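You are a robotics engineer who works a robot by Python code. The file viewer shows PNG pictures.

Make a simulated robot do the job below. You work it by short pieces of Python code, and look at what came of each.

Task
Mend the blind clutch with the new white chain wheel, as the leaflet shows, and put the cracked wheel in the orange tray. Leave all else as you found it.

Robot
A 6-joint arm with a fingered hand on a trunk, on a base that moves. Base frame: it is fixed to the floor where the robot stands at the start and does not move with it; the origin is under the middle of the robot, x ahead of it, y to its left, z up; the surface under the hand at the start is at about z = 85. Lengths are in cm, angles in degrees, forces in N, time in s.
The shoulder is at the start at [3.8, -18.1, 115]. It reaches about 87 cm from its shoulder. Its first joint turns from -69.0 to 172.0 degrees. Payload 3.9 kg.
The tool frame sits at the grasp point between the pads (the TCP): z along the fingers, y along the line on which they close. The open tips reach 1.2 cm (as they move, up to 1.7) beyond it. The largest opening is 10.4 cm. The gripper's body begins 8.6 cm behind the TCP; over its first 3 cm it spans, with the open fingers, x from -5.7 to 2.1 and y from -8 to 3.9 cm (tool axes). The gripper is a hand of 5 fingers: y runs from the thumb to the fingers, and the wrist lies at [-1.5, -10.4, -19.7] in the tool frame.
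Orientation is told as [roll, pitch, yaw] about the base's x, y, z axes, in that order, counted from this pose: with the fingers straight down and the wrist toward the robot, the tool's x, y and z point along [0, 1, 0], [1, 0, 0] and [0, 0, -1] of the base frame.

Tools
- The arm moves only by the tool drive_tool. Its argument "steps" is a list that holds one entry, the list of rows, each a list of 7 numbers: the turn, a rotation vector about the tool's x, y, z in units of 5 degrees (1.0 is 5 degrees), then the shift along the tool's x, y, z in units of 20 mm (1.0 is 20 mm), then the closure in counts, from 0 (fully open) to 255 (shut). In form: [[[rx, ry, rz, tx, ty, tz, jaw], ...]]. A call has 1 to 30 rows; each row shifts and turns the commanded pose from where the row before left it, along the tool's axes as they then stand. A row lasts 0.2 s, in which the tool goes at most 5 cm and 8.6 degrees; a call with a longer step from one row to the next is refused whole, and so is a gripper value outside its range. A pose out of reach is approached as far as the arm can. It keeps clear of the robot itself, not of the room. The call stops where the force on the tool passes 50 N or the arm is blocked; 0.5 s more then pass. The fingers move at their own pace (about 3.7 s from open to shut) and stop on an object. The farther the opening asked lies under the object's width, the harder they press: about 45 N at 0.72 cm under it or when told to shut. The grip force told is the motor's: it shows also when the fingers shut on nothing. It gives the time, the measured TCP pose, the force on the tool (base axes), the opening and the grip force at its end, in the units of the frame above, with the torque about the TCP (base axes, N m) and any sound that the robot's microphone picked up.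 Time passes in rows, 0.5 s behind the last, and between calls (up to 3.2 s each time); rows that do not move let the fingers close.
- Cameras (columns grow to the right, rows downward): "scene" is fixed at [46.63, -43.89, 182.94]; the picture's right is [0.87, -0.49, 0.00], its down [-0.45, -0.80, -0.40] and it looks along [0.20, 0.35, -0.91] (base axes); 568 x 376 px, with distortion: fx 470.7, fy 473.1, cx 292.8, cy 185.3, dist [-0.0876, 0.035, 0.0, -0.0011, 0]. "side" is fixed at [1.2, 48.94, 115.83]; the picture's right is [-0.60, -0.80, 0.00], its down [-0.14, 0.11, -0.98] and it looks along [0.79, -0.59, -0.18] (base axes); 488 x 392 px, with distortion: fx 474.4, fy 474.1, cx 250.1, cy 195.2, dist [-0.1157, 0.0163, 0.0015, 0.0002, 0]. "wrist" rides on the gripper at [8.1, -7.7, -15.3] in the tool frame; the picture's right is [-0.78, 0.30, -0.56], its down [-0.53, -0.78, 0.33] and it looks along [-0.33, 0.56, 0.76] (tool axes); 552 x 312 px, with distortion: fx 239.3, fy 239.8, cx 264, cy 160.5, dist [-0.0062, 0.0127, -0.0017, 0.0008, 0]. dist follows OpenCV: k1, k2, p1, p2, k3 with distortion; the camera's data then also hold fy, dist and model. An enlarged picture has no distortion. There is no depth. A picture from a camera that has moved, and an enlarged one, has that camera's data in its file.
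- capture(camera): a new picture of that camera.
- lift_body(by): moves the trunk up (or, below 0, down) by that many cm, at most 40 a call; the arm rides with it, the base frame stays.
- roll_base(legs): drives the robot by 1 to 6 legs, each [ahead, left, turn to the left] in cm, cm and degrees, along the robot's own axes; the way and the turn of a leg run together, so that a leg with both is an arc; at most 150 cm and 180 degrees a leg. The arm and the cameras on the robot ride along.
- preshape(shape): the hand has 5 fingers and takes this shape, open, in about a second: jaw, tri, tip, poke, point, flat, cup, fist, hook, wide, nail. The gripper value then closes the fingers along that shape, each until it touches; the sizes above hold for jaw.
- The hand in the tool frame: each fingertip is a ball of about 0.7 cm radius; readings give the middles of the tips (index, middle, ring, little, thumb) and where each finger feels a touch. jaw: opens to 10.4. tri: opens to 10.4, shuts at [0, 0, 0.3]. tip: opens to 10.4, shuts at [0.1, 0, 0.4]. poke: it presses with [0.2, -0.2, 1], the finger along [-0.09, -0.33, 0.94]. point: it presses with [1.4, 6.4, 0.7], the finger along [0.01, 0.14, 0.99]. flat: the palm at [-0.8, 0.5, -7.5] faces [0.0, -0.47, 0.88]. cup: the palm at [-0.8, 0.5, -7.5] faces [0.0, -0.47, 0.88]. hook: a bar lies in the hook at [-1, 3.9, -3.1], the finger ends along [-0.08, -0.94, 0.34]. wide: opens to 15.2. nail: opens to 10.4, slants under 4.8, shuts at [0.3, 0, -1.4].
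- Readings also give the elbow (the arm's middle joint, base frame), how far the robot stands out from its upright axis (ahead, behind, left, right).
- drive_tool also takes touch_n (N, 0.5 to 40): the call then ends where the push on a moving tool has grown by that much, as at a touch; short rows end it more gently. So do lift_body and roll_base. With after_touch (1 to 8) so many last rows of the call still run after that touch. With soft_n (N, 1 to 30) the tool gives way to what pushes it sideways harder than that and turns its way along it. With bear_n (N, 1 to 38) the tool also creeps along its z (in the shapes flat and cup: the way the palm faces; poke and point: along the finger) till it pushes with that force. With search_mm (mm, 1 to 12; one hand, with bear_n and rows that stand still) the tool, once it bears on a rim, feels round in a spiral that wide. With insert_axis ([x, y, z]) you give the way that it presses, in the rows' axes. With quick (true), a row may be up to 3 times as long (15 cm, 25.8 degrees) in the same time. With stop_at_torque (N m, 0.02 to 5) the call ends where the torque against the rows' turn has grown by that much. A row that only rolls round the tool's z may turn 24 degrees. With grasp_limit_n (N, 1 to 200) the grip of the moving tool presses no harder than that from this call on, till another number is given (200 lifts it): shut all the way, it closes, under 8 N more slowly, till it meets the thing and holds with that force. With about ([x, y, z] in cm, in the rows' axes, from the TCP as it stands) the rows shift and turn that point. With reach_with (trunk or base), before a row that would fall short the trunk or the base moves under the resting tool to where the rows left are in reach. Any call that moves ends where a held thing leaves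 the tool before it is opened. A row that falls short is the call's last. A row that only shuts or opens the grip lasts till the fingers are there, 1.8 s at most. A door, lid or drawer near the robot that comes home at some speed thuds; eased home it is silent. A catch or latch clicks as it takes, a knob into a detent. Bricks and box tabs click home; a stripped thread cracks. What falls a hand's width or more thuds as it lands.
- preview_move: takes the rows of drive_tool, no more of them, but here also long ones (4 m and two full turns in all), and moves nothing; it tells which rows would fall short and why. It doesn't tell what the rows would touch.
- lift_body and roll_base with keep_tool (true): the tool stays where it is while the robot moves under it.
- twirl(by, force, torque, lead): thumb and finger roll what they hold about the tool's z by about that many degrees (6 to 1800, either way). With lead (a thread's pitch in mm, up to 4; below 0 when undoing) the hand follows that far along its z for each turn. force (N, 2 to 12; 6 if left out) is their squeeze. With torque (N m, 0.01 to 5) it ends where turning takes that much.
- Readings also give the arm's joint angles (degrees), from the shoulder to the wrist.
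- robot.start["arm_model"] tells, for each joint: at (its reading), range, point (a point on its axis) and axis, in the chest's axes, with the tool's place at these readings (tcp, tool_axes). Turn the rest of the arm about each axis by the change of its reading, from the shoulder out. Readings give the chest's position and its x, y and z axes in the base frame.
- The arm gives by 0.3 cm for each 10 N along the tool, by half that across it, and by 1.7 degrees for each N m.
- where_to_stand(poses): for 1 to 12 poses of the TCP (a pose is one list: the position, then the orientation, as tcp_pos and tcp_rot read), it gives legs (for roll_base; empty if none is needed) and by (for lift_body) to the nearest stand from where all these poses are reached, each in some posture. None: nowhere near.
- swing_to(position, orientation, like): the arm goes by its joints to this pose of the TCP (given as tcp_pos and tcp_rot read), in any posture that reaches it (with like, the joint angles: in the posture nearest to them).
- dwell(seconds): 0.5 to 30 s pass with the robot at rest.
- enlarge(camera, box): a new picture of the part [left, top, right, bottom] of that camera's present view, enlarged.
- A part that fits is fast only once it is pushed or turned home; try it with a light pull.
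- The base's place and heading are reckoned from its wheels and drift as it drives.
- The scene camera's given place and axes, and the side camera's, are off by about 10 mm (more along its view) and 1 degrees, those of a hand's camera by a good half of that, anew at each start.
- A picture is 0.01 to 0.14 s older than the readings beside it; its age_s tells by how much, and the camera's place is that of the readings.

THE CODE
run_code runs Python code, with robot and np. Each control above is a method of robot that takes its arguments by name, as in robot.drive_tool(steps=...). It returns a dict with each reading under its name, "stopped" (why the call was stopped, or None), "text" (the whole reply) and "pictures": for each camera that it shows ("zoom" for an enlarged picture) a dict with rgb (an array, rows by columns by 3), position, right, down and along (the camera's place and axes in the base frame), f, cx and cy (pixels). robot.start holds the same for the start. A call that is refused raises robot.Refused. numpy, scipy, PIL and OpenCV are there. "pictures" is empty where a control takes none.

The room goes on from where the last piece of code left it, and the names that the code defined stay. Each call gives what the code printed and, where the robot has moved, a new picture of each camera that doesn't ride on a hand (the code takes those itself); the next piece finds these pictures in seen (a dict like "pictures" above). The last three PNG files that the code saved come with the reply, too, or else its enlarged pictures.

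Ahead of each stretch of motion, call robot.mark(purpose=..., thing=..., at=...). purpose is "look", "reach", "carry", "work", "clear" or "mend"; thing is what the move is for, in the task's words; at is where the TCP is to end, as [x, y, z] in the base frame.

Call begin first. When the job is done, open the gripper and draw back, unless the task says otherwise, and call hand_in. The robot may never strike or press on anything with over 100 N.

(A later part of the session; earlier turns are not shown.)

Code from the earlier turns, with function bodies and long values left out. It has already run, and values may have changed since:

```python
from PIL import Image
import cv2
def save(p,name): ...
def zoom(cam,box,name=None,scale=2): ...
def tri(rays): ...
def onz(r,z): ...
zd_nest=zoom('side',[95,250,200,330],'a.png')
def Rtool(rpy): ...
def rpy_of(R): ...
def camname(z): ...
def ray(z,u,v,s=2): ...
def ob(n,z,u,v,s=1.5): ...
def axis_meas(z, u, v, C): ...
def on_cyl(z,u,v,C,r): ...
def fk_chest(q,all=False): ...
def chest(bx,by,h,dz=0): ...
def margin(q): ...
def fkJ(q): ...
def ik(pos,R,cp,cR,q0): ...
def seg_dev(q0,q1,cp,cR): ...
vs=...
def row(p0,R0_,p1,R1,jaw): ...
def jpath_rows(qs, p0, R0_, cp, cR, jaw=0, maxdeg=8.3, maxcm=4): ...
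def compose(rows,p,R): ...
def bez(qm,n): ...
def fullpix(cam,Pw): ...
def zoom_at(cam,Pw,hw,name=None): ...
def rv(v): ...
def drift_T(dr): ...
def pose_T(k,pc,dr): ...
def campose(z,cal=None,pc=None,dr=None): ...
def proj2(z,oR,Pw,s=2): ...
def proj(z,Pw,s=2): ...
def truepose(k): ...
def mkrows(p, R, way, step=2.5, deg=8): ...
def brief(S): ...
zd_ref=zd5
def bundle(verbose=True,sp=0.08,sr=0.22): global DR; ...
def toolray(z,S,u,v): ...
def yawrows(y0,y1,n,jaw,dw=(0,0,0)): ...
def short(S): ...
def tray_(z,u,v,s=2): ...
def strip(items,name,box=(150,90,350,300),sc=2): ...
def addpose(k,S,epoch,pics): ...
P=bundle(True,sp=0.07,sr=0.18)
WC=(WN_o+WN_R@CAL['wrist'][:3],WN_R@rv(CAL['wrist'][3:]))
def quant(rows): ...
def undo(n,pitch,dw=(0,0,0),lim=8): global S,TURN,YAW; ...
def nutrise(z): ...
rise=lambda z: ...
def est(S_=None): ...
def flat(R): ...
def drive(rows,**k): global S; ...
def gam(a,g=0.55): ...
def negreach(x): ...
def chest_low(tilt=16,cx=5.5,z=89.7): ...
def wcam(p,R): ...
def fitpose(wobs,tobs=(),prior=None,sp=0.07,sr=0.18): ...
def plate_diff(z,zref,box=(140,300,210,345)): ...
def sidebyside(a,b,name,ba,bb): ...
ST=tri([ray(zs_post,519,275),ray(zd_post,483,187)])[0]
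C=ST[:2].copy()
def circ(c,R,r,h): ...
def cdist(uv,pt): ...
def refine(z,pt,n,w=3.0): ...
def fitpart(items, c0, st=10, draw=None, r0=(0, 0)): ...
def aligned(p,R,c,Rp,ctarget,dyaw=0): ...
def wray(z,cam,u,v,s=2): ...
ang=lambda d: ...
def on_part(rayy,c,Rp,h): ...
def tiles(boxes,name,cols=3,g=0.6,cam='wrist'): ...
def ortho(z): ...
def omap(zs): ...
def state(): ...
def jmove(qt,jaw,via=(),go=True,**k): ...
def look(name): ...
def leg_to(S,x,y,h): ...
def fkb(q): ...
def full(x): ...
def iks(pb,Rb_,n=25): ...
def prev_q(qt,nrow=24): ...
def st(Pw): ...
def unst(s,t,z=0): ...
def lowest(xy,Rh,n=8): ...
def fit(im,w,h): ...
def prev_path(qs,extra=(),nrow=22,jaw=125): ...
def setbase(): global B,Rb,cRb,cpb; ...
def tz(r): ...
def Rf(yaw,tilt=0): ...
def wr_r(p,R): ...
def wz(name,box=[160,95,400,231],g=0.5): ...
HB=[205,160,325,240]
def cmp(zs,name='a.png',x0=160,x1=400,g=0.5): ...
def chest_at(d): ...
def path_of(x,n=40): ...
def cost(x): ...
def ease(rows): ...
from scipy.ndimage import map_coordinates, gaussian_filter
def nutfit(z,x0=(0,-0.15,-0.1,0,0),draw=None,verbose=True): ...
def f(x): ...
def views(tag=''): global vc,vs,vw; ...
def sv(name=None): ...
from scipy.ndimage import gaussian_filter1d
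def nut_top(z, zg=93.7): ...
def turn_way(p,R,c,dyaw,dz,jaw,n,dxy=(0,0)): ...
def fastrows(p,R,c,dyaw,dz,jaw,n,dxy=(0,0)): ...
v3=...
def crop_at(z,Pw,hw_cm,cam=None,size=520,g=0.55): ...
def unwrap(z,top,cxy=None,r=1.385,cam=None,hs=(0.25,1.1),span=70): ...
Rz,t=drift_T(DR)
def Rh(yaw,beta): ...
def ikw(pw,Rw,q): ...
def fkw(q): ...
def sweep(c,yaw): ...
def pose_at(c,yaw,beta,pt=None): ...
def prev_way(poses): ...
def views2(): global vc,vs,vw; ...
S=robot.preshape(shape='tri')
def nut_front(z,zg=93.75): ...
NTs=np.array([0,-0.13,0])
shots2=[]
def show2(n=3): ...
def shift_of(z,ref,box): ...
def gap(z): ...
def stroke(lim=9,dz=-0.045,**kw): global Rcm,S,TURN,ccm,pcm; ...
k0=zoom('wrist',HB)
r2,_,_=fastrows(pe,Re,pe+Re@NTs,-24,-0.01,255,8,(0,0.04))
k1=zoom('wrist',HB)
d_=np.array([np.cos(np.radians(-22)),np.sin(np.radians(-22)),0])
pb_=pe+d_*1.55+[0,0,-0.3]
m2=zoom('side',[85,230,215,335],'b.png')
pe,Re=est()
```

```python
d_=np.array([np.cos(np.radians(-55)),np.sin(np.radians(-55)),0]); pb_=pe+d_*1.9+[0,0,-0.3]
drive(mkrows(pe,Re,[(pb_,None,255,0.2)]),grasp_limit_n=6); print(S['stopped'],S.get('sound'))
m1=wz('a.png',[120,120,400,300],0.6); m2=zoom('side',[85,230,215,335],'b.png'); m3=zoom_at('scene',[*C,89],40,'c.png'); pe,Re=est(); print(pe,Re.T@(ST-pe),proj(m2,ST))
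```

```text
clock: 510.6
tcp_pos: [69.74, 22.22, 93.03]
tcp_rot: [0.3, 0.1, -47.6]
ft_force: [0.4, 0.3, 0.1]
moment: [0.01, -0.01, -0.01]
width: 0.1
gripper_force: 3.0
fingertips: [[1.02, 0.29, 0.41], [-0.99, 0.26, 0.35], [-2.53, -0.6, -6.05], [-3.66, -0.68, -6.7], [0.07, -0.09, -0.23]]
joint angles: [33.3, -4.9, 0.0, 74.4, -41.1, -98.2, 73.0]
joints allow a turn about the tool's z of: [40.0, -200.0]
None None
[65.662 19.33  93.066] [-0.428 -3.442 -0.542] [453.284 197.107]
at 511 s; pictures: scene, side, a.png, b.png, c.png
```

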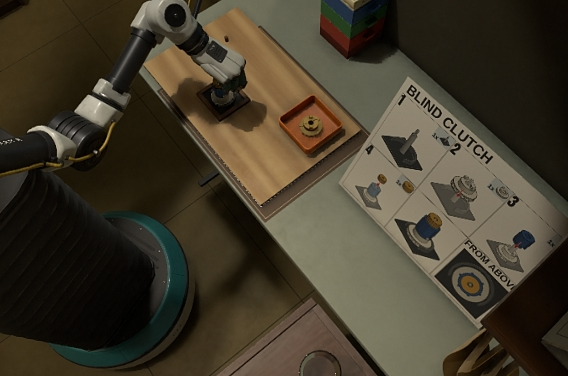

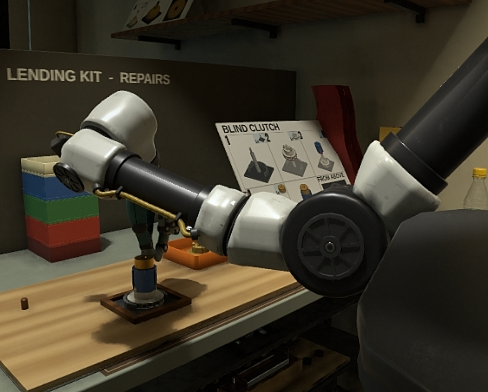

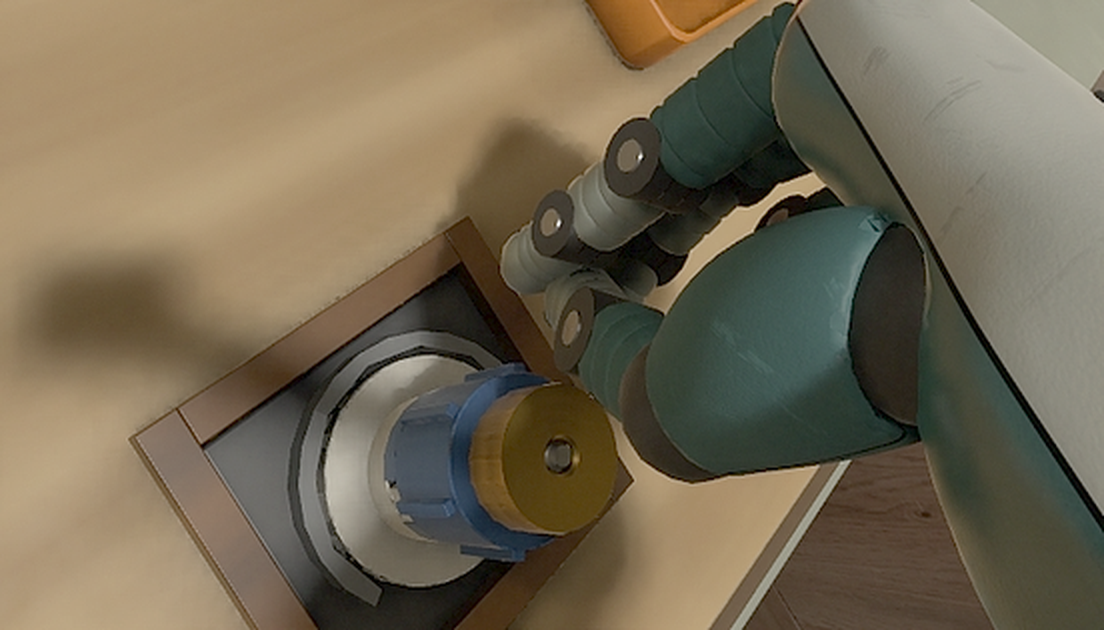

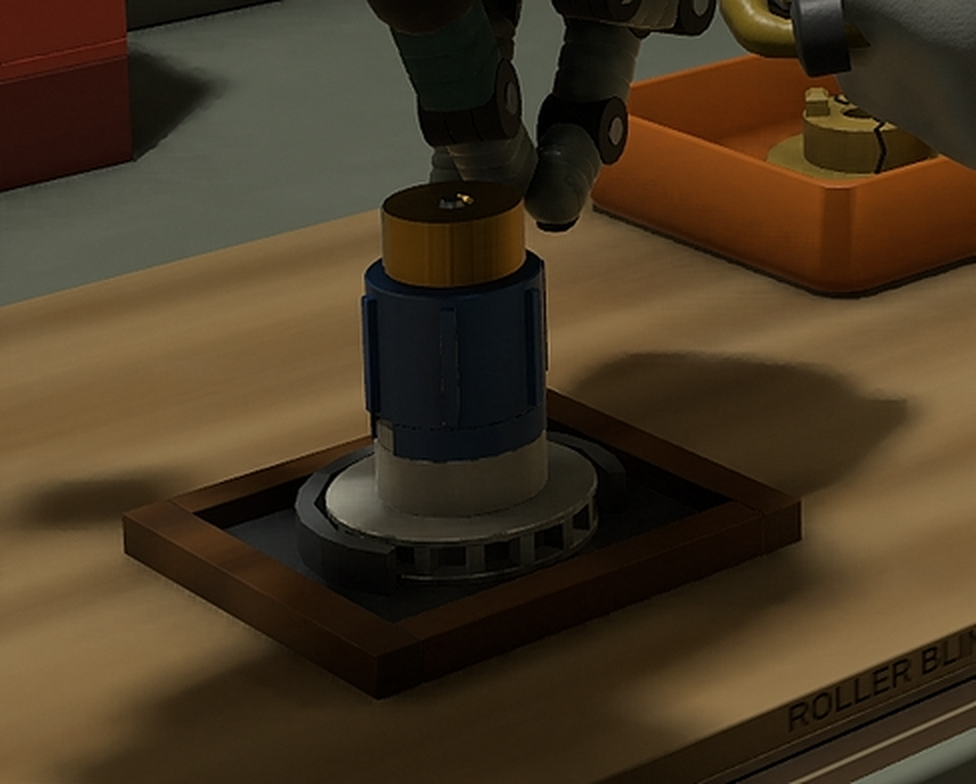

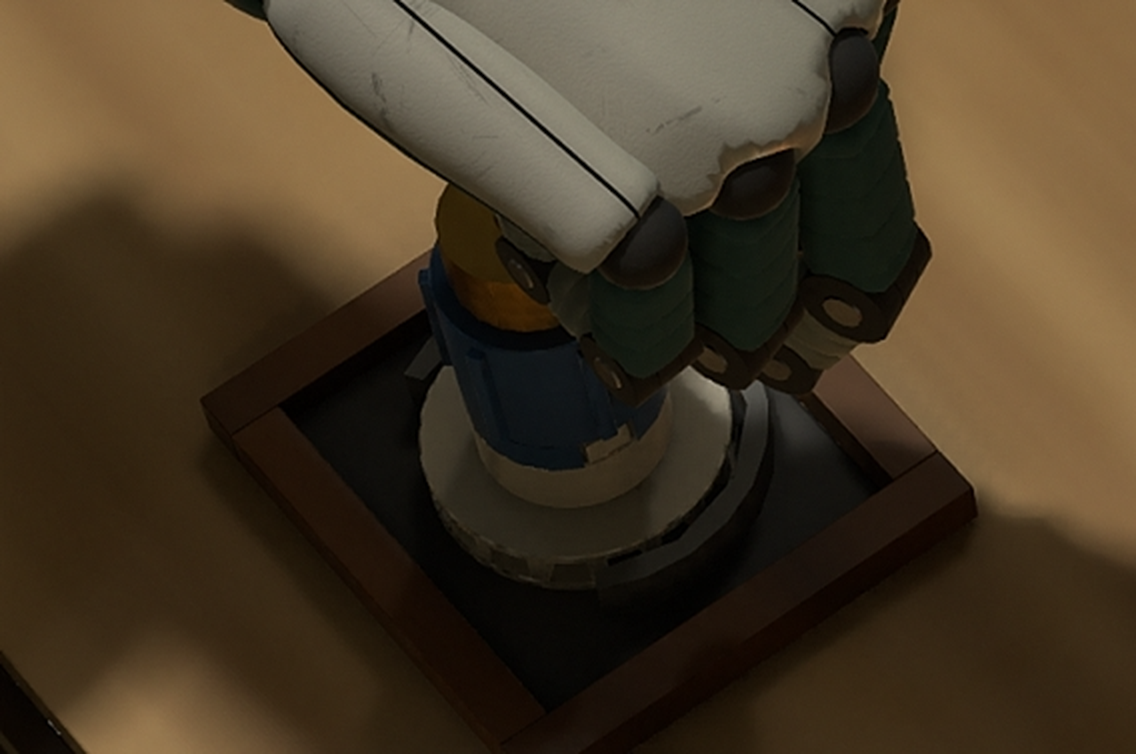

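```python
now1=zoom('side',[95,250,200,330]); v8=sv()
def edges(z):
    o=campose(z)[0]; a0=np.arctan2(o[1]-C[1],o[0]-C[0]); an=a0+np.radians(np.arange(-40,40,2.)); zs_=np.arange(91.7,94.0,0.005); prof=[]
    for h in zs_:
        uv=(proj2(z,campose(z),np.c_[C[0]+1.37*np.cos(an),C[1]+1.37*np.sin(an),h+0*an])+0.5)/2-0.5
        prof.append(map_coordinates(z['rgb'][...,0].astype(float),[uv[:,1],uv[:,0]],order=1).mean())
    g=gaussian_filter1d(np.array(prof),3,order=1); return round(zs_[g.argmax()],3),round(zs_[g.argmin()],3)
print('start',edges(zd_nest),edges(zd_ref),'now',edges(now1),edges(v8),'loose on sleeve',edges(v3),'thread start',edges(vs))
Pn=[*C,90.3]
Image.fromarray(np.hstack([crop_at(zd_nest,Pn,5,size=760),crop_at(now1,Pn,5,size=760)])).save('a.png')
```

```text
start (np.float64(91.955), np.float64(92.015)) (np.float64(91.955), np.float64(92.015)) now (np.float64(92.22), np.float64(93.535)) (np.float64(92.205), np.float64(93.525)) loose on sleeve (np.float64(92.195), np.float64(93.51)) thread start (np.float64(92.65), np.float64(93.965))
at 511 s; pictures: a.png
```

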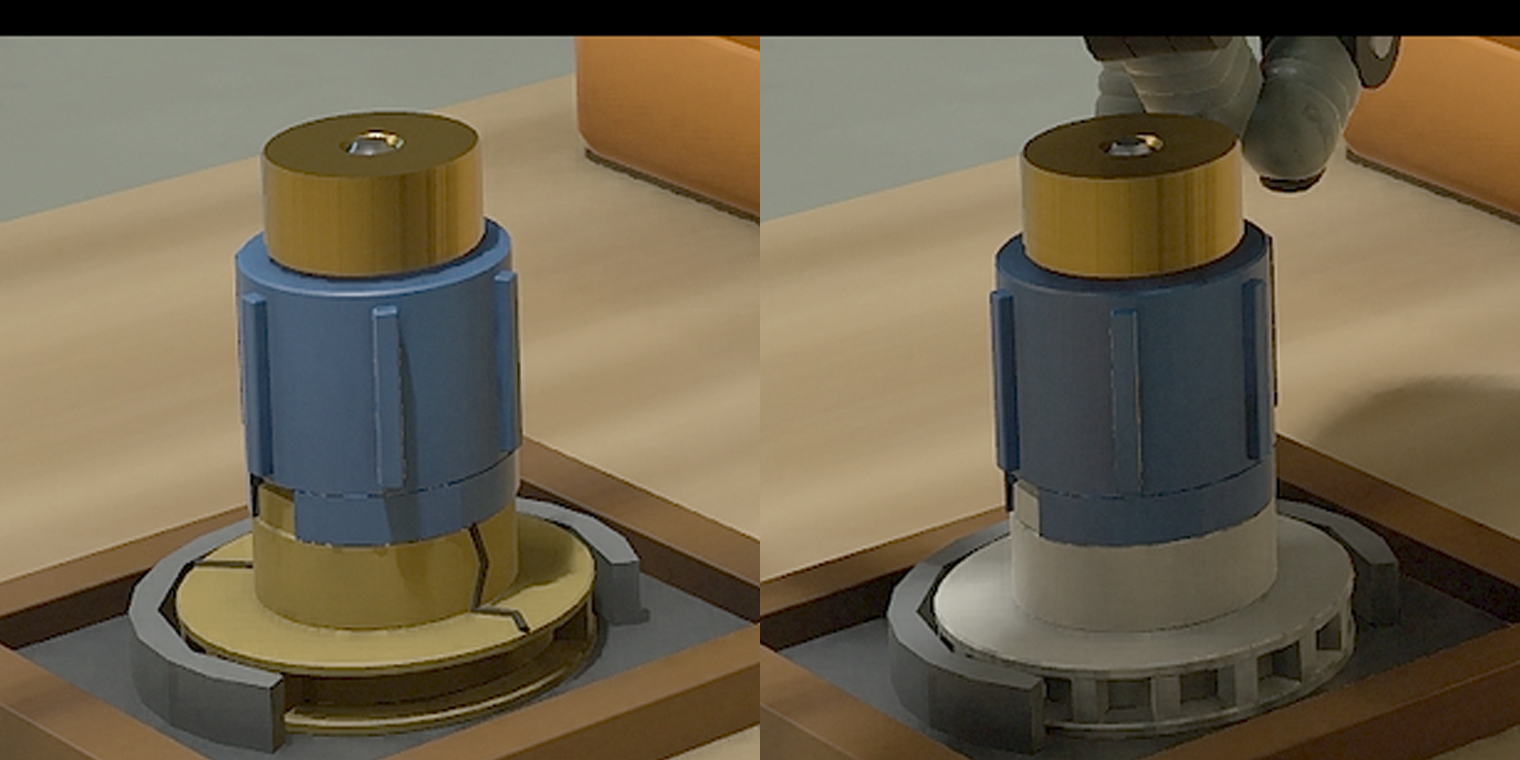

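```python
pe,Re=est(); Rcm=Rtool([0,0,-25]); ccm=np.array([C[0],C[1],93.52]); pcm=ccm-Rcm@NTs
rows=mkrows(pe,Re,[(pe+[0,0,2.5],None,255,0.9),(pcm+[0,0,2.0],Rcm,158,0.45)])+[[0,0,0,0,0,0,158]]
robot.mark(purpose='reach',thing='brass thumb nut',at=[float(x) for x in Rz.T@(pcm-t)])
drive(rows); views()
```

```text
clock: 513.2
tcp_pos: [67.04, 24.4, 95.49]
tcp_rot: [-0.1, -0.3, -21.7]
ft_force: [0.5, 0.6, 0.6]
moment: [0.02, -0.01, -0.02]
width: 3.83
gripper_force: 0.0
fingertips: [[0.77, 2.69, 0.38], [-0.88, 2.66, 0.42], [-2.51, -0.65, -5.59], [-3.57, -0.88, -6.21], [-0.08, -2.69, 0.27]]
joint angles: [27.1, -8.2, 0.0, 90.4, -37.8, -92.4, 46.1]
joints allow a turn about the tool's z of: [50.0, -140.0]
[63.192 21.652 95.475] [ -0.079  -0.338 -25.242] {'B': [559.6, 133.3], 'C': [624.9, 478.5], 'D': [221.7, 598.2]}
at 513 s; pictures: scene, side, a.png, b.png, c.png
```

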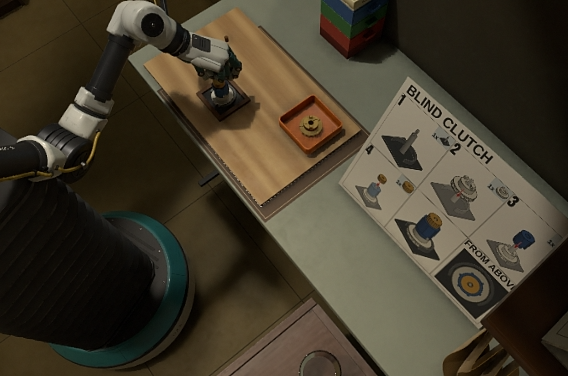

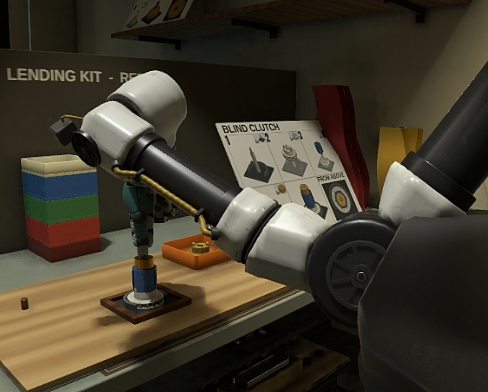

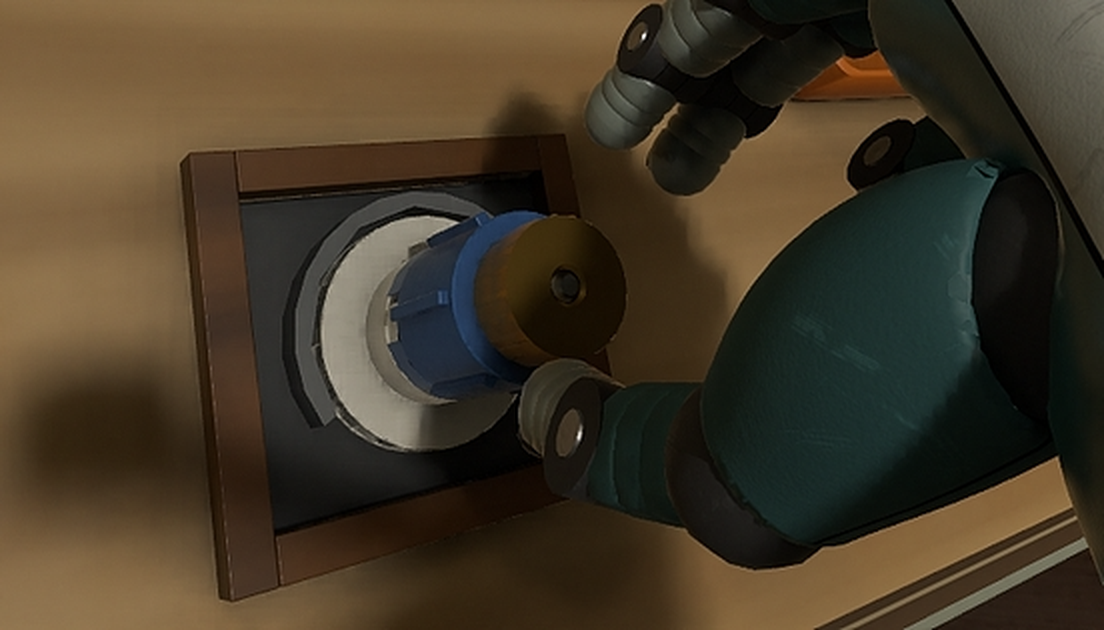

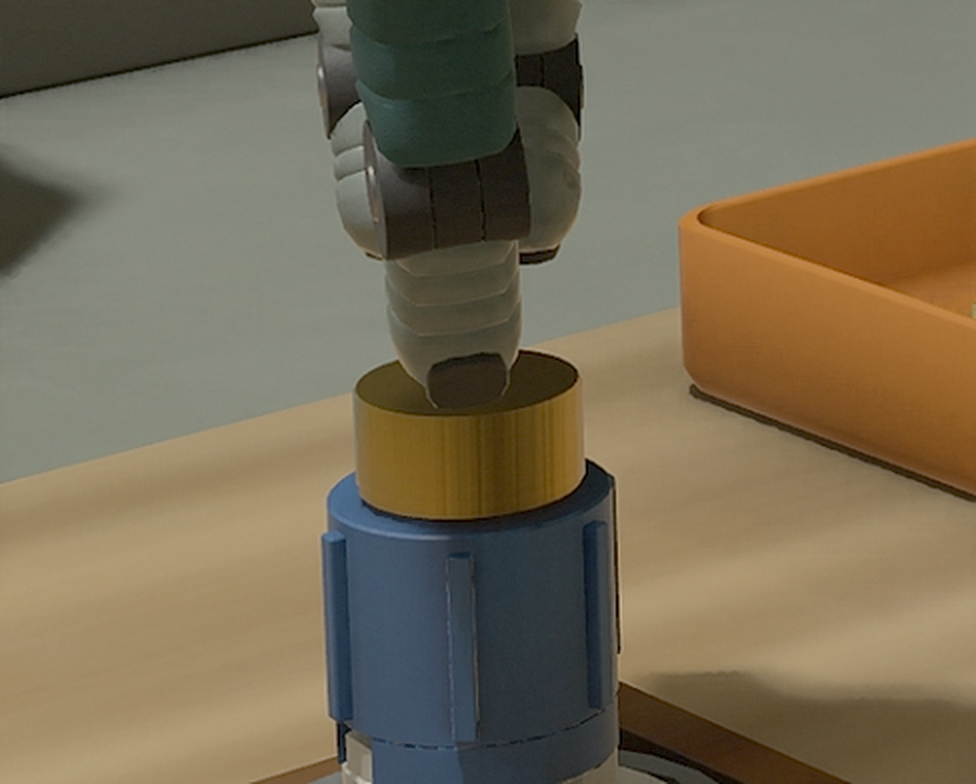

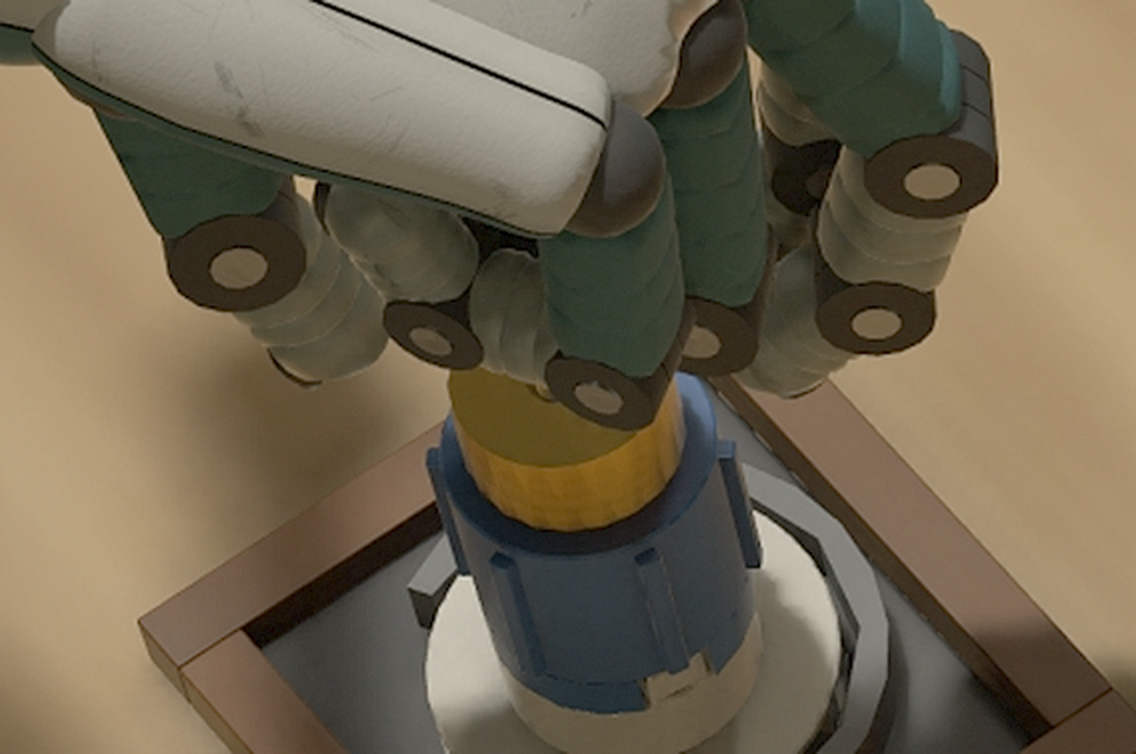

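```python
pe,Re=fitpose([(vw,P['A'],190,152),(vw,P['B'],564,134),(vw,P['D'],231,600)],sp=0.12)
stn=onz(wray(vw,wcam(pe,Re),567,285.5),93.615); print(stn,Re.T@(stn-pe))
ccm=np.array([stn[0],stn[1],93.5]); pcm=ccm-Re@NTs
drive(mkrows(pe,Re,[(pcm+[0,0,1.2],None,158,0.8),(pcm,None,158,0.4)])+[[0,0,0,0,0,0,255]],grasp_limit_n=10)
k0=zoom('wrist',HB)
if np.linalg.norm(S['ft_force'])<4 and 1.7<S['width']<2.3:
    robot.mark(purpose='work',thing='brass thumb nut',at=[float(x) for x in Rz.T@(pcm-t)])
    r2,p2,R2=fastrows(pcm,Re,ccm,-14,0,255,7); drive(r2,stop_at_torque=0.15); print(S['stopped'])
k1=zoom('wrist',HB); cmp([k0,k1],'a.png',100,430,0.6); u0=zoom('side',[85,230,215,335],'b.png')
```

```text
pose [63.219 21.813 95.431] [ -0.073  -0.367 -25.303] corr [ 0.027  0.161 -0.044 -0.007 -0.029 -0.061] res [-0.8  0.3  0.8  0.3 -0.2 -0.5]
[63.021 21.842 93.615] [-0.056 -0.203  1.815]
clock: 516.0
tcp_pos: [67.24, 24.51, 93.51]
tcp_rot: [0.0, -0.3, -21.4]
ft_force: [1.1, 0.5, -0.3]
moment: [-0.03, -0.03, -0.02]
width: 1.99
gripper_force: 9.9
fingertips: [[0.89, 1.49, 0.37], [-0.93, 1.59, 0.49], [-2.48, -0.66, -6.03], [-3.57, -0.81, -6.62], [0.1, -1.92, 0.25]]
touch: [[0.71, 1.12, 0.36], [-0.7, 1.12, 0.41], -, -, [-0.08, -1.46, 0.29]]
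joint angles: [25.4, -8.0, 0.0, 89.1, -37.3, -89.7, 47.4]
joints allow a turn about the tool's z of: [60.0, -150.0]
clock: 517.9
tcp_pos: [67.25, 24.5, 93.51]
tcp_rot: [-0.2, -0.2, -35.6]
ft_force: [0.6, -0.8, 0.0]
moment: [-0.01, -0.04, 0.09]
width: 1.88
gripper_force: 10.4
fingertips: [[0.89, 1.49, 0.37], [-0.84, 1.5, 0.5], [-2.52, -0.32, -6.49], [-3.73, -0.63, -7.04], [-0.24, -2.08, 0.29]]
touch: [[0.69, 1.09, 0.38], [-0.66, 1.11, 0.35], -, -, [-0.16, -1.45, 0.29]]
joint angles: [28.7, -9.1, 0.0, 82.7, -43.2, -94.7, 60.9]
joints allow a turn about the tool's z of: [40.0, -160.0]
None
at 518 s; pictures: scene, side, a.png, b.png
```

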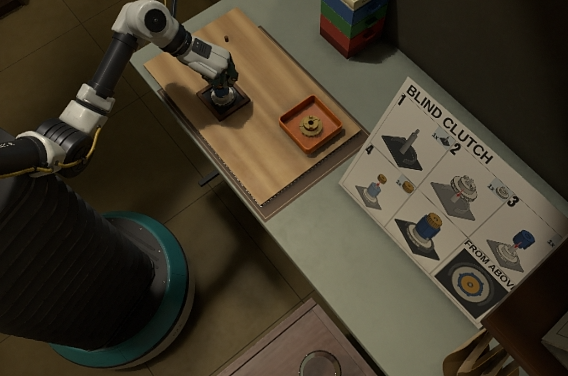

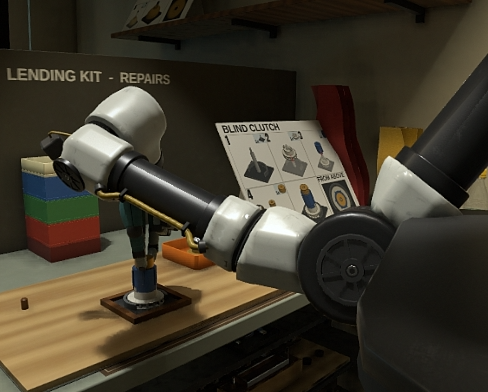

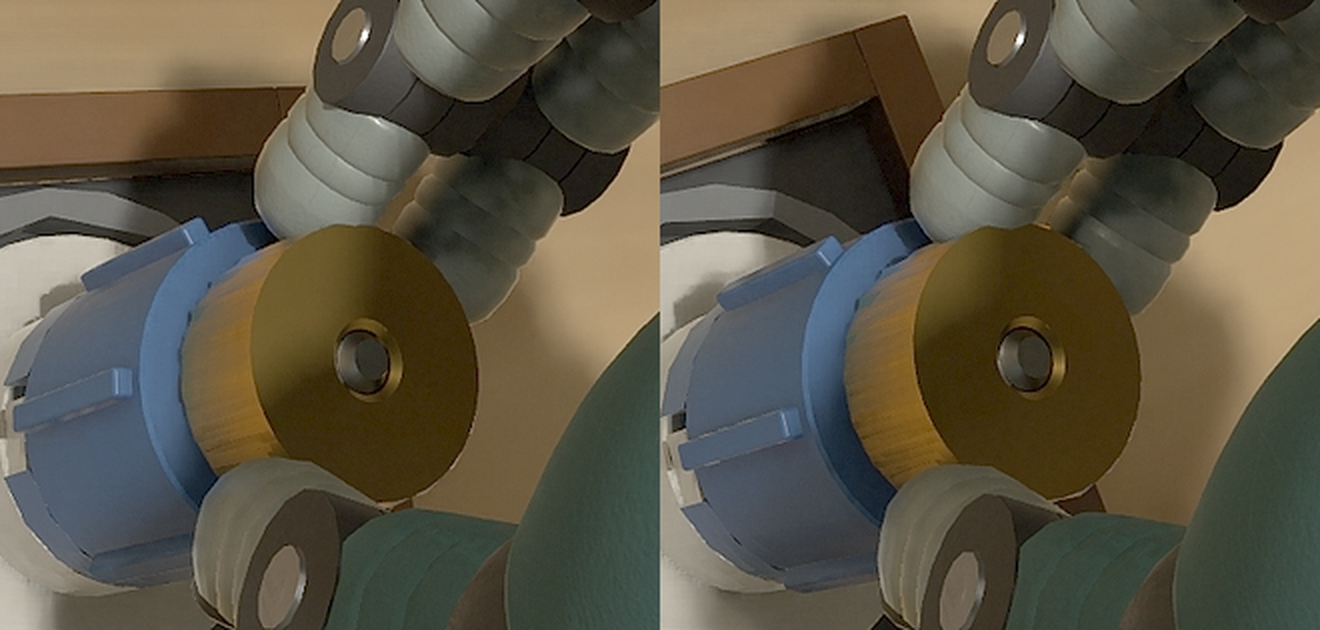

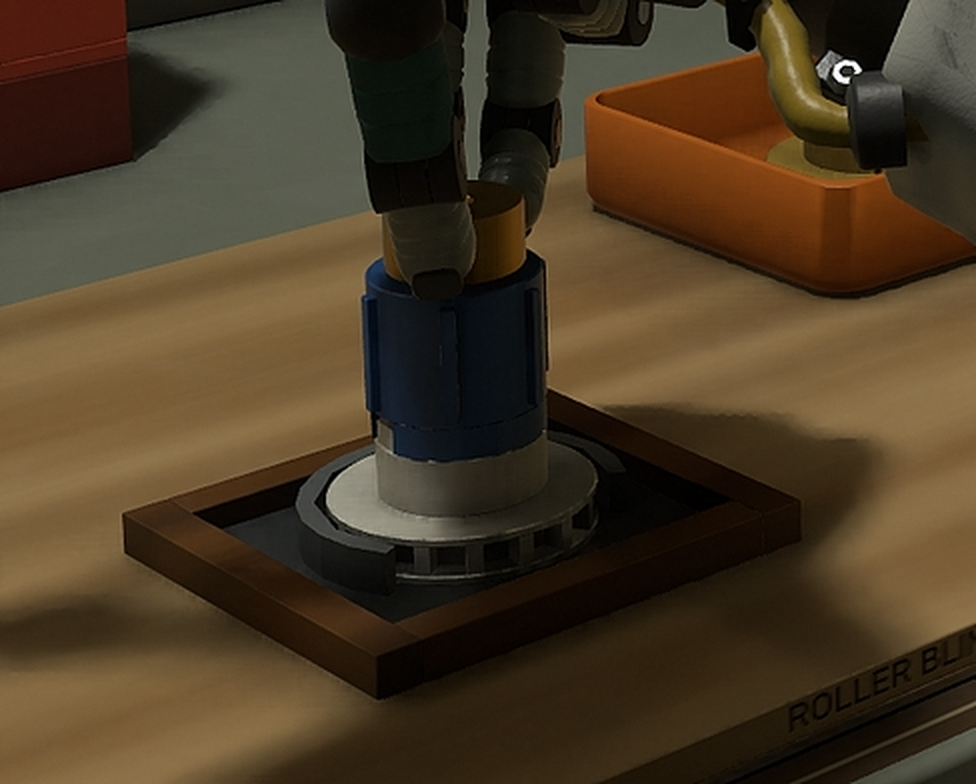

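```python
ks=[k1]
for i in range(3):
    r2,p2,R2=fastrows(p2,R2,ccm,-8,0,255,3); drive(r2+[[0,0,0,0,0,0,255]]*0); ks.append(zoom('wrist',HB))
    if S['moment'][2]>0.17 or S['stopped'] or abs(S['fingertips'][4][0])>0.45 or S['width']<1.7: break
cmp(ks,'a.png',170,370,0.6)
```

```text
clock: 519.0
tcp_pos: [67.24, 24.4, 93.68]
tcp_rot: [-0.2, -0.1, -43.1]
ft_force: [1.1, 0.8, -0.6]
moment: [-0.02, -0.04, 0.18]
width: 1.73
gripper_force: 10.2
fingertips: [[0.86, 1.4, 0.37], [-0.82, 1.55, 0.49], [-2.52, -0.32, -6.49], [-3.73, -0.63, -7.04], [-0.06, -1.97, 0.31]]
touch: [[0.61, 1.06, 0.29], [-0.6, 1.21, 0.43], -, -, [-0.12, -1.5, 0.31]]
joint angles: [30.8, -9.4, 0.0, 79.1, -45.1, -98.0, 68.2]
joints allow a turn about the tool's z of: [30.0, -170.0]
at 519 s; pictures: scene, side, a.png
```

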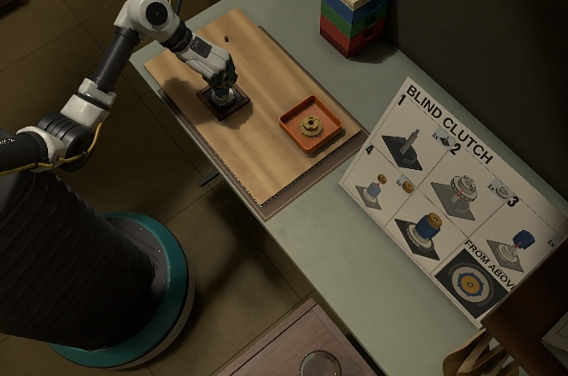

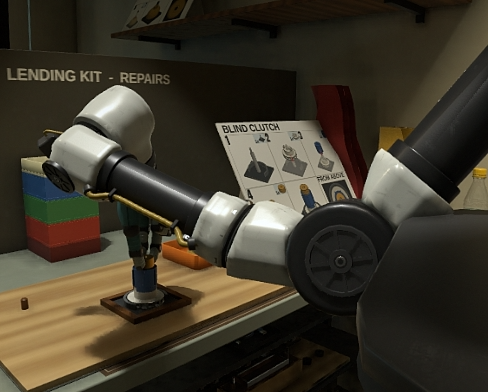

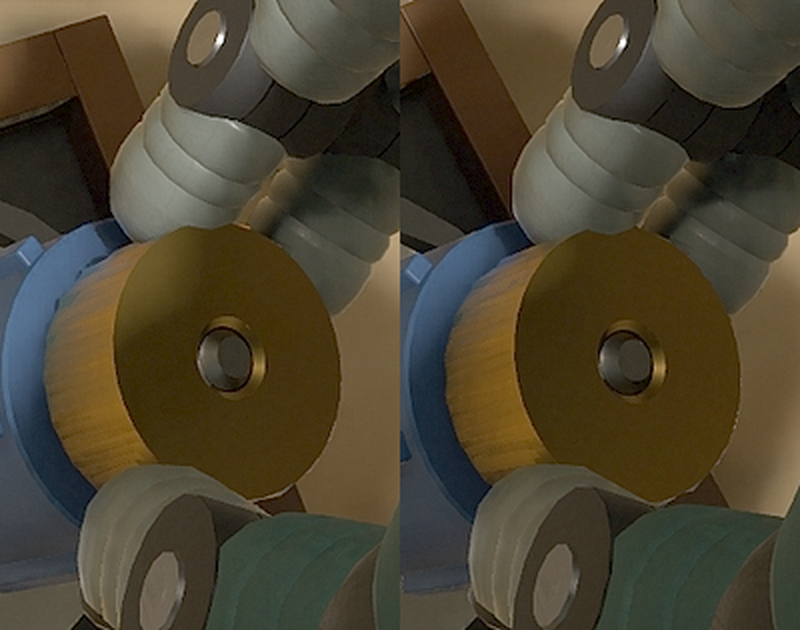

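```python
v9=sv(); c9=zoom_at('scene',ST,30); Pn=[*C,92.7]
top=np.hstack([crop_at(z,Pn,2,size=500,g=0.5) for z in (vs,u0,v9)])
bot=np.hstack([crop_at(z,Pn,2.2,size=500,g=0.5) for z in (vc,c9)]+[crop_at(shots2[-2],Pn,2,size=500,g=0.5)])
Image.fromarray(np.vstack([top,bot])).save('a.png')
```

```text
at 519 s; pictures: a.png
```

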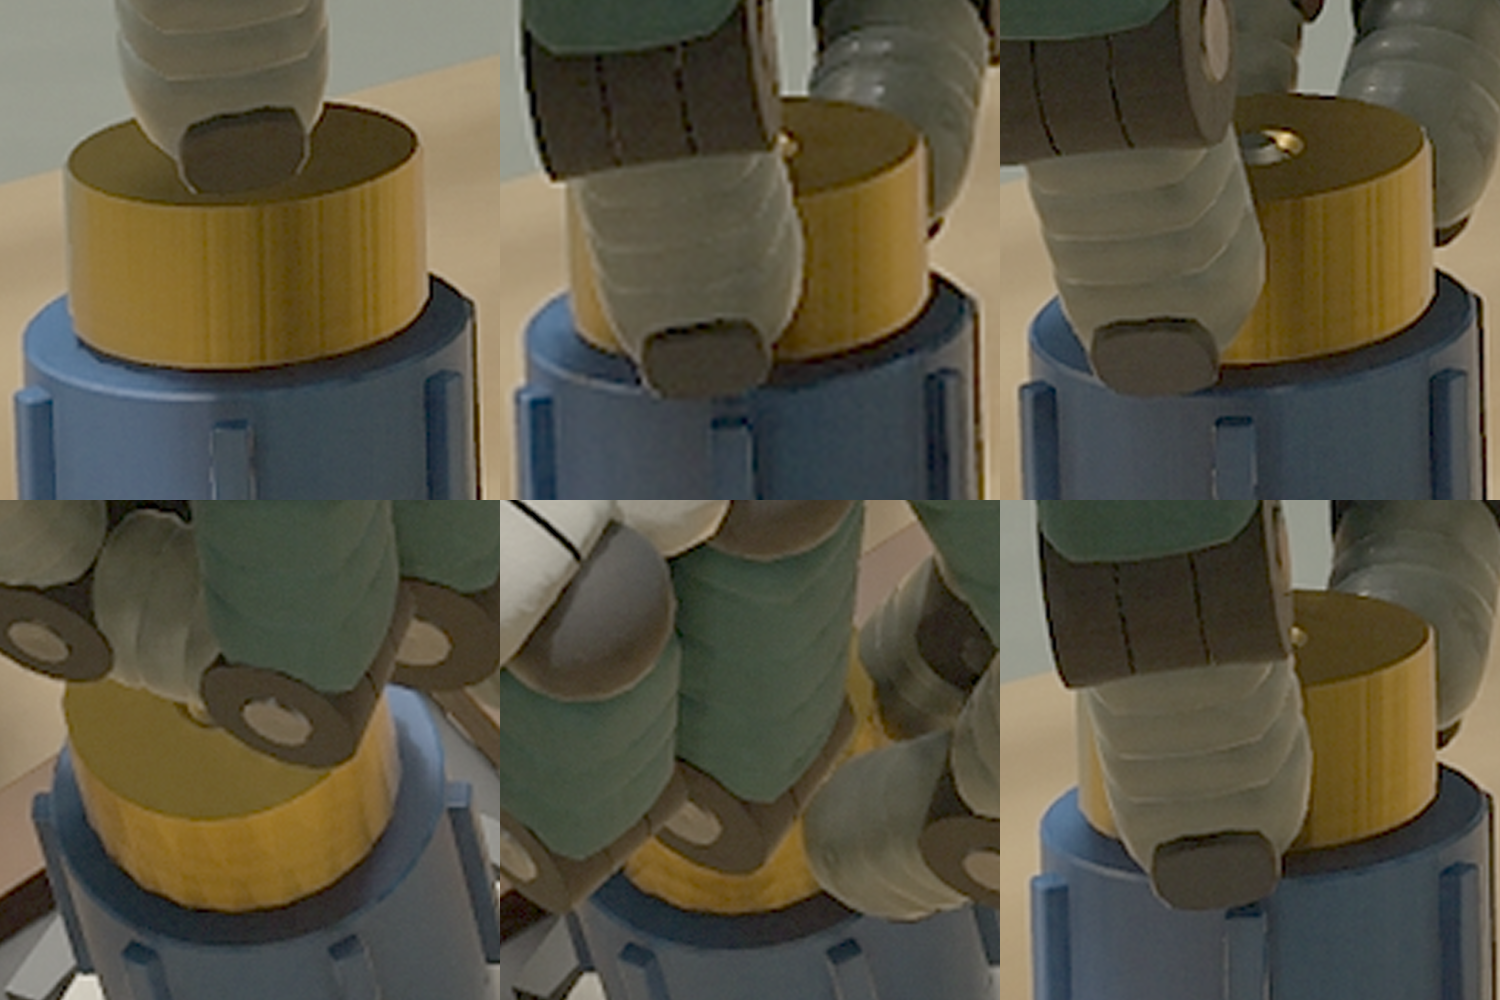

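```python
def strip_(U,nm,gain=900):
    L=np.log(U[...,0]+U[...,1]+6); im=np.clip(128+gain*(L-gaussian_filter1d(L,20,axis=1)),0,255).astype(np.uint8); im=cv2.blur(im,(1,9)); im=cv2.resize(im,(1400,70)); cv2.putText(im,nm,(5,40),0,1,255,2); return np.vstack([im,np.zeros((4,1400),np.uint8)])
rgt=campose(v9)[1][:,0]*[1,1,0]; rgt/=np.linalg.norm(rgt)
def right_edge(z):
    ss=np.arange(1.1,1.7,0.005); pr=[]
    for s_ in ss:
        uv=(proj2(z,campose(z),np.array([[*(C+rgt[:2]*s_),h] for h in np.linspace(92.35,92.55,6)]))+0.5)/2-0.5
        pr.append([map_coordinates(z['rgb'][...,c].astype(float),[uv[:,1],uv[:,0]],order=1).mean() for c in range(3)])
    return ss[np.linalg.norm(gaussian_filter1d(np.array(pr),3,axis=0,order=1),axis=1).argmax()]
out=[]
for nm,z,off in [('1490',shots2[-2],0.09),('free',v8,0.0),('0',vs,0.0),('14',u0,0.015),('22',v9,0.06)]:
    print(nm,right_edge(z)); out.append(strip_(unwrap(z,93.55,C+rgt[:2]*(off-0.02)),nm))
for nm,z in [('w0',k0),('w14',k1),('w22',ks[1])]:
    x=nutfit(z,(-0.15,0,0.2,0,0)); R_=rv([x[3],x[4],0]); an=np.radians(np.arange(-70,70,0.25)); H=np.linspace(0.15,1.0,40)
    Pw=x[:3]+np.stack([1.39*np.cos(an)[None,:]+0*H[:,None],1.39*np.sin(an)[None,:]+0*H[:,None],H[:,None]+0*an[None,:]],-1)@R_.T; uv=(proj2(z,(WC[0],WC[1]),Pw)+0.5)/2-0.5
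    out.append(strip_(np.stack([map_coordinates(z['rgb'][...,c].astype(float),[uv[...,1],uv[...,0]],order=3) for c in range(3)],-1),nm,700))
Image.fromarray(np.vstack(out)).save('a.png')
Image.fromarray(np.hstack([cv2.resize(gam(z['rgb'],0.45)[100:265,180:350],None,fx=3.2,fy=3.2,interpolation=cv2.INTER_CUBIC) for z in (k0,k1,ks[1])])).save('b.png')
```

```text
1490 1.474999999999992
free 1.4149999999999934
0 1.4149999999999934
14 1.4199999999999933
22 1.4599999999999924
nut in tool [-0.232  0.05   0.182  0.551  0.261] med res 0.32
nut in tool [-0.256  0.09   0.186  0.672  0.314] med res 0.36
nut in tool [-0.289  0.066  0.205  0.414  0.912] med res 0.44
at 519 s; pictures: a.png, b.png
```

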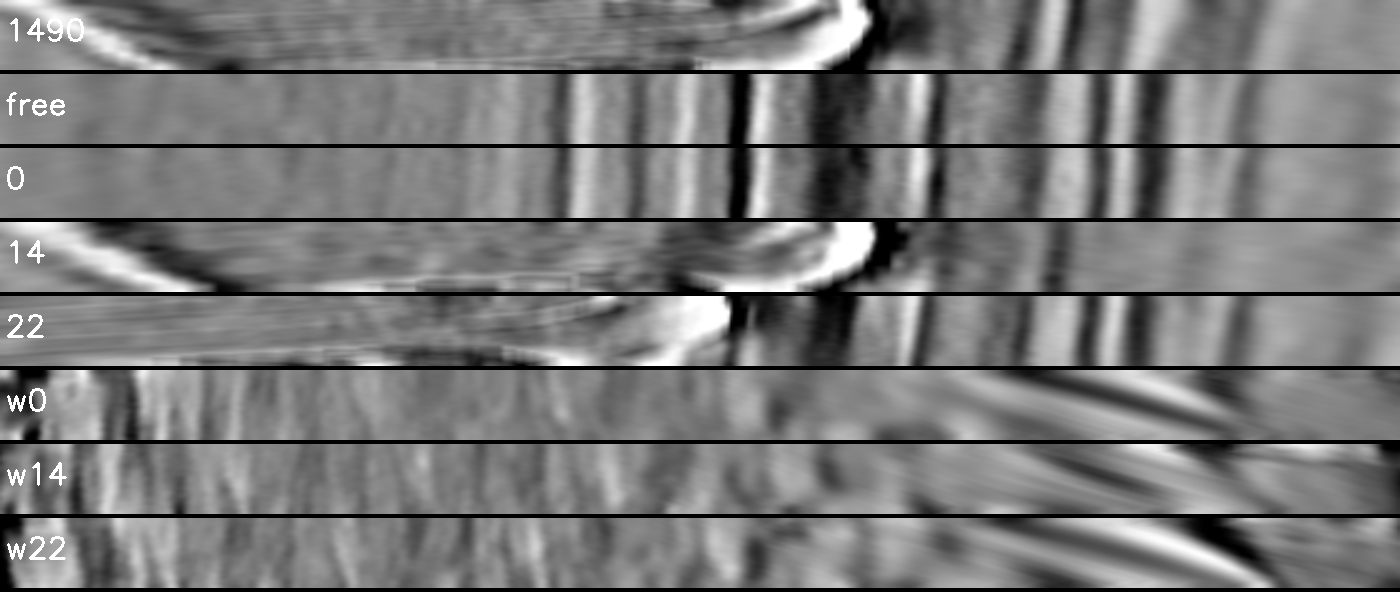

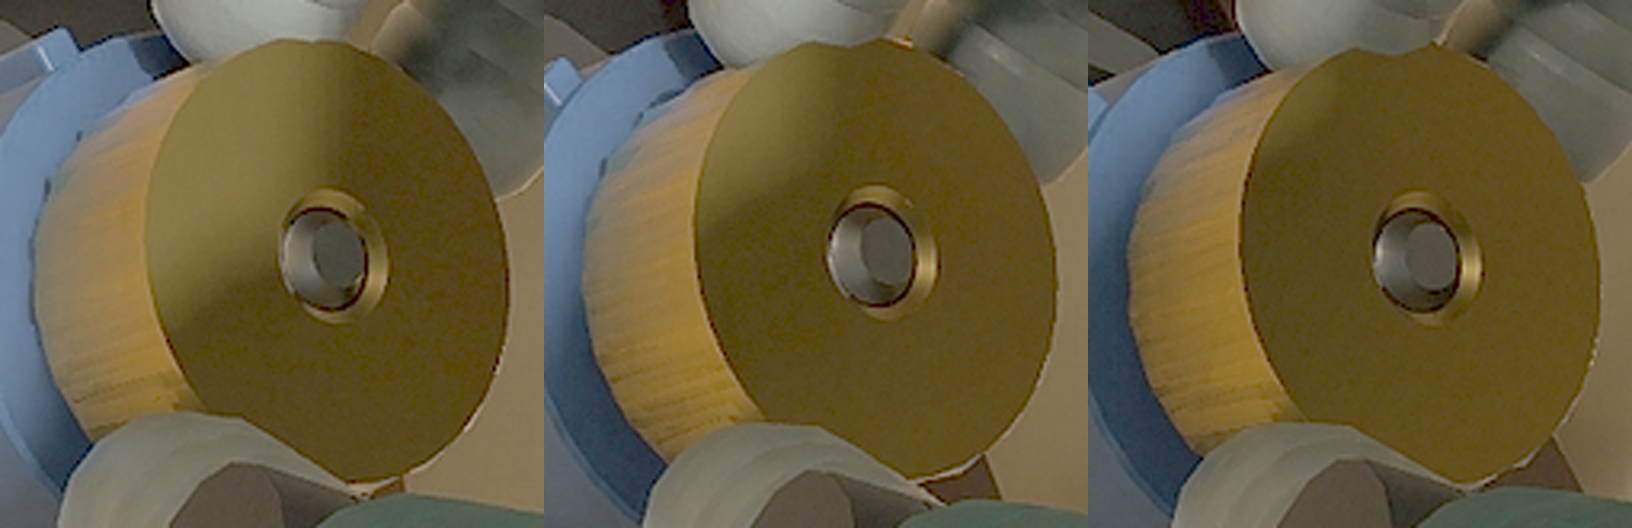

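```python
u1=zoom('side',[85,230,215,335])
Image.fromarray(np.vstack([strip_(unwrap(z,93.55,C+rgt[:2]*(off-0.02)),nm) for nm,z,off in [('free',m2,0),('14',u0,0.01),('22',u1,0.05)]])).save('a.png')
Image.fromarray(np.hstack([crop_at(z,[*(C+rgt[:2]*0.7),92.8],1.0,size=500,g=0.6) for z in (m2,u0,u1)])).save('b.png')
```

```text
at 519 s; pictures: a.png, b.png
```

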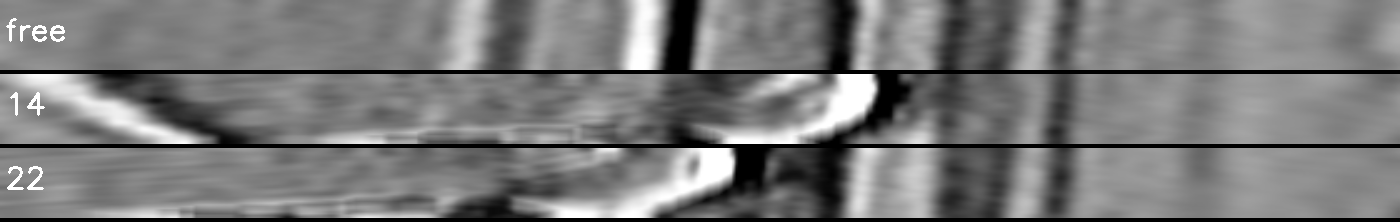

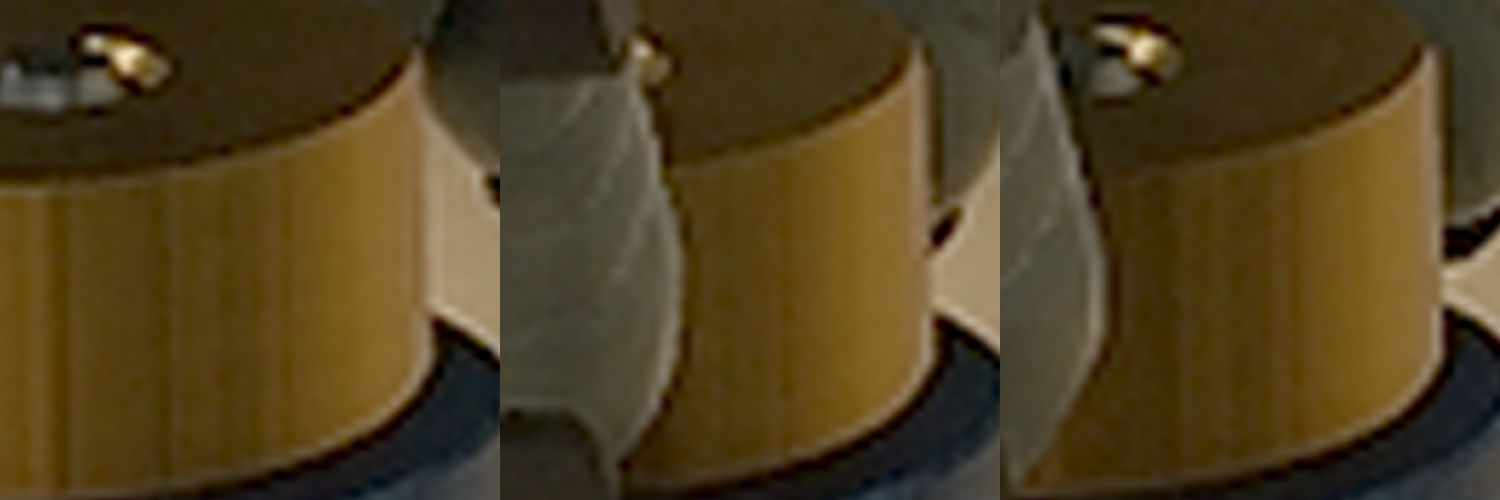

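```python
r2,p2,R2=fastrows(p2,R2,ccm,3,0.22,255,3)
drive(r2+[[0,0,0,0,0,0,255]]*3); u2=zoom('side',[85,230,215,335]); print(S['stopped'])
if not S['stopped']:
    drive([[0,0,0,0,0,0.06,255]]*3+[[0,0,0,0,0,0,140]]); print(S['stopped'])
u3=zoom('side',[85,230,215,335])
Image.fromarray(np.hstack([crop_at(z,[*C,90.3],5,size=540) for z in (m2,u2,u3)])).save('a.png')
```

```text
clock: 520.5
tcp_pos: [67.03, 24.45, 93.92]
tcp_rot: [-0.2, -0.2, -40.8]
ft_force: [1.1, 0.7, -1.1]
mean force: [0.78, 0.27, -1.0]
moment: [0.0, -0.02, -0.05]
width: 1.86
gripper_force: 7.1
fingertips: [[0.77, 1.34, 0.45], [-0.87, 1.54, 0.44], [-2.52, -0.32, -6.49], [-3.73, -0.63, -7.04], [0.44, -2.0, 0.26]]
touch: [[0.49, 0.98, 0.4], [-0.74, 1.17, 0.37], -, -, [0.19, -1.42, 0.31]]
joint angles: [30.2, -9.4, 0.0, 80.4, -44.7, -97.3, 65.7]
joints allow a turn about the tool's z of: [40.0, -170.0]
None
clock: 522.6
tcp_pos: [67.15, 24.38, 93.42]
tcp_rot: [-0.2, -0.2, -40.7]
ft_force: [-0.2, 0.1, 0.4]
moment: [-0.01, 0.01, 0.01]
width: 4.72
gripper_force: 0.0
fingertips: [[0.92, 3.12, 0.38], [-0.74, 3.07, 0.4], [-2.47, -0.72, -5.75], [-3.71, -0.85, -6.22], [0.02, -3.15, 0.29]]
joint angles: [30.1, -9.4, 0.0, 80.1, -44.6, -96.9, 66.0]
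joints allow a turn about the tool's z of: [40.0, -170.0]
None
at 523 s; pictures: scene, side, a.png
```

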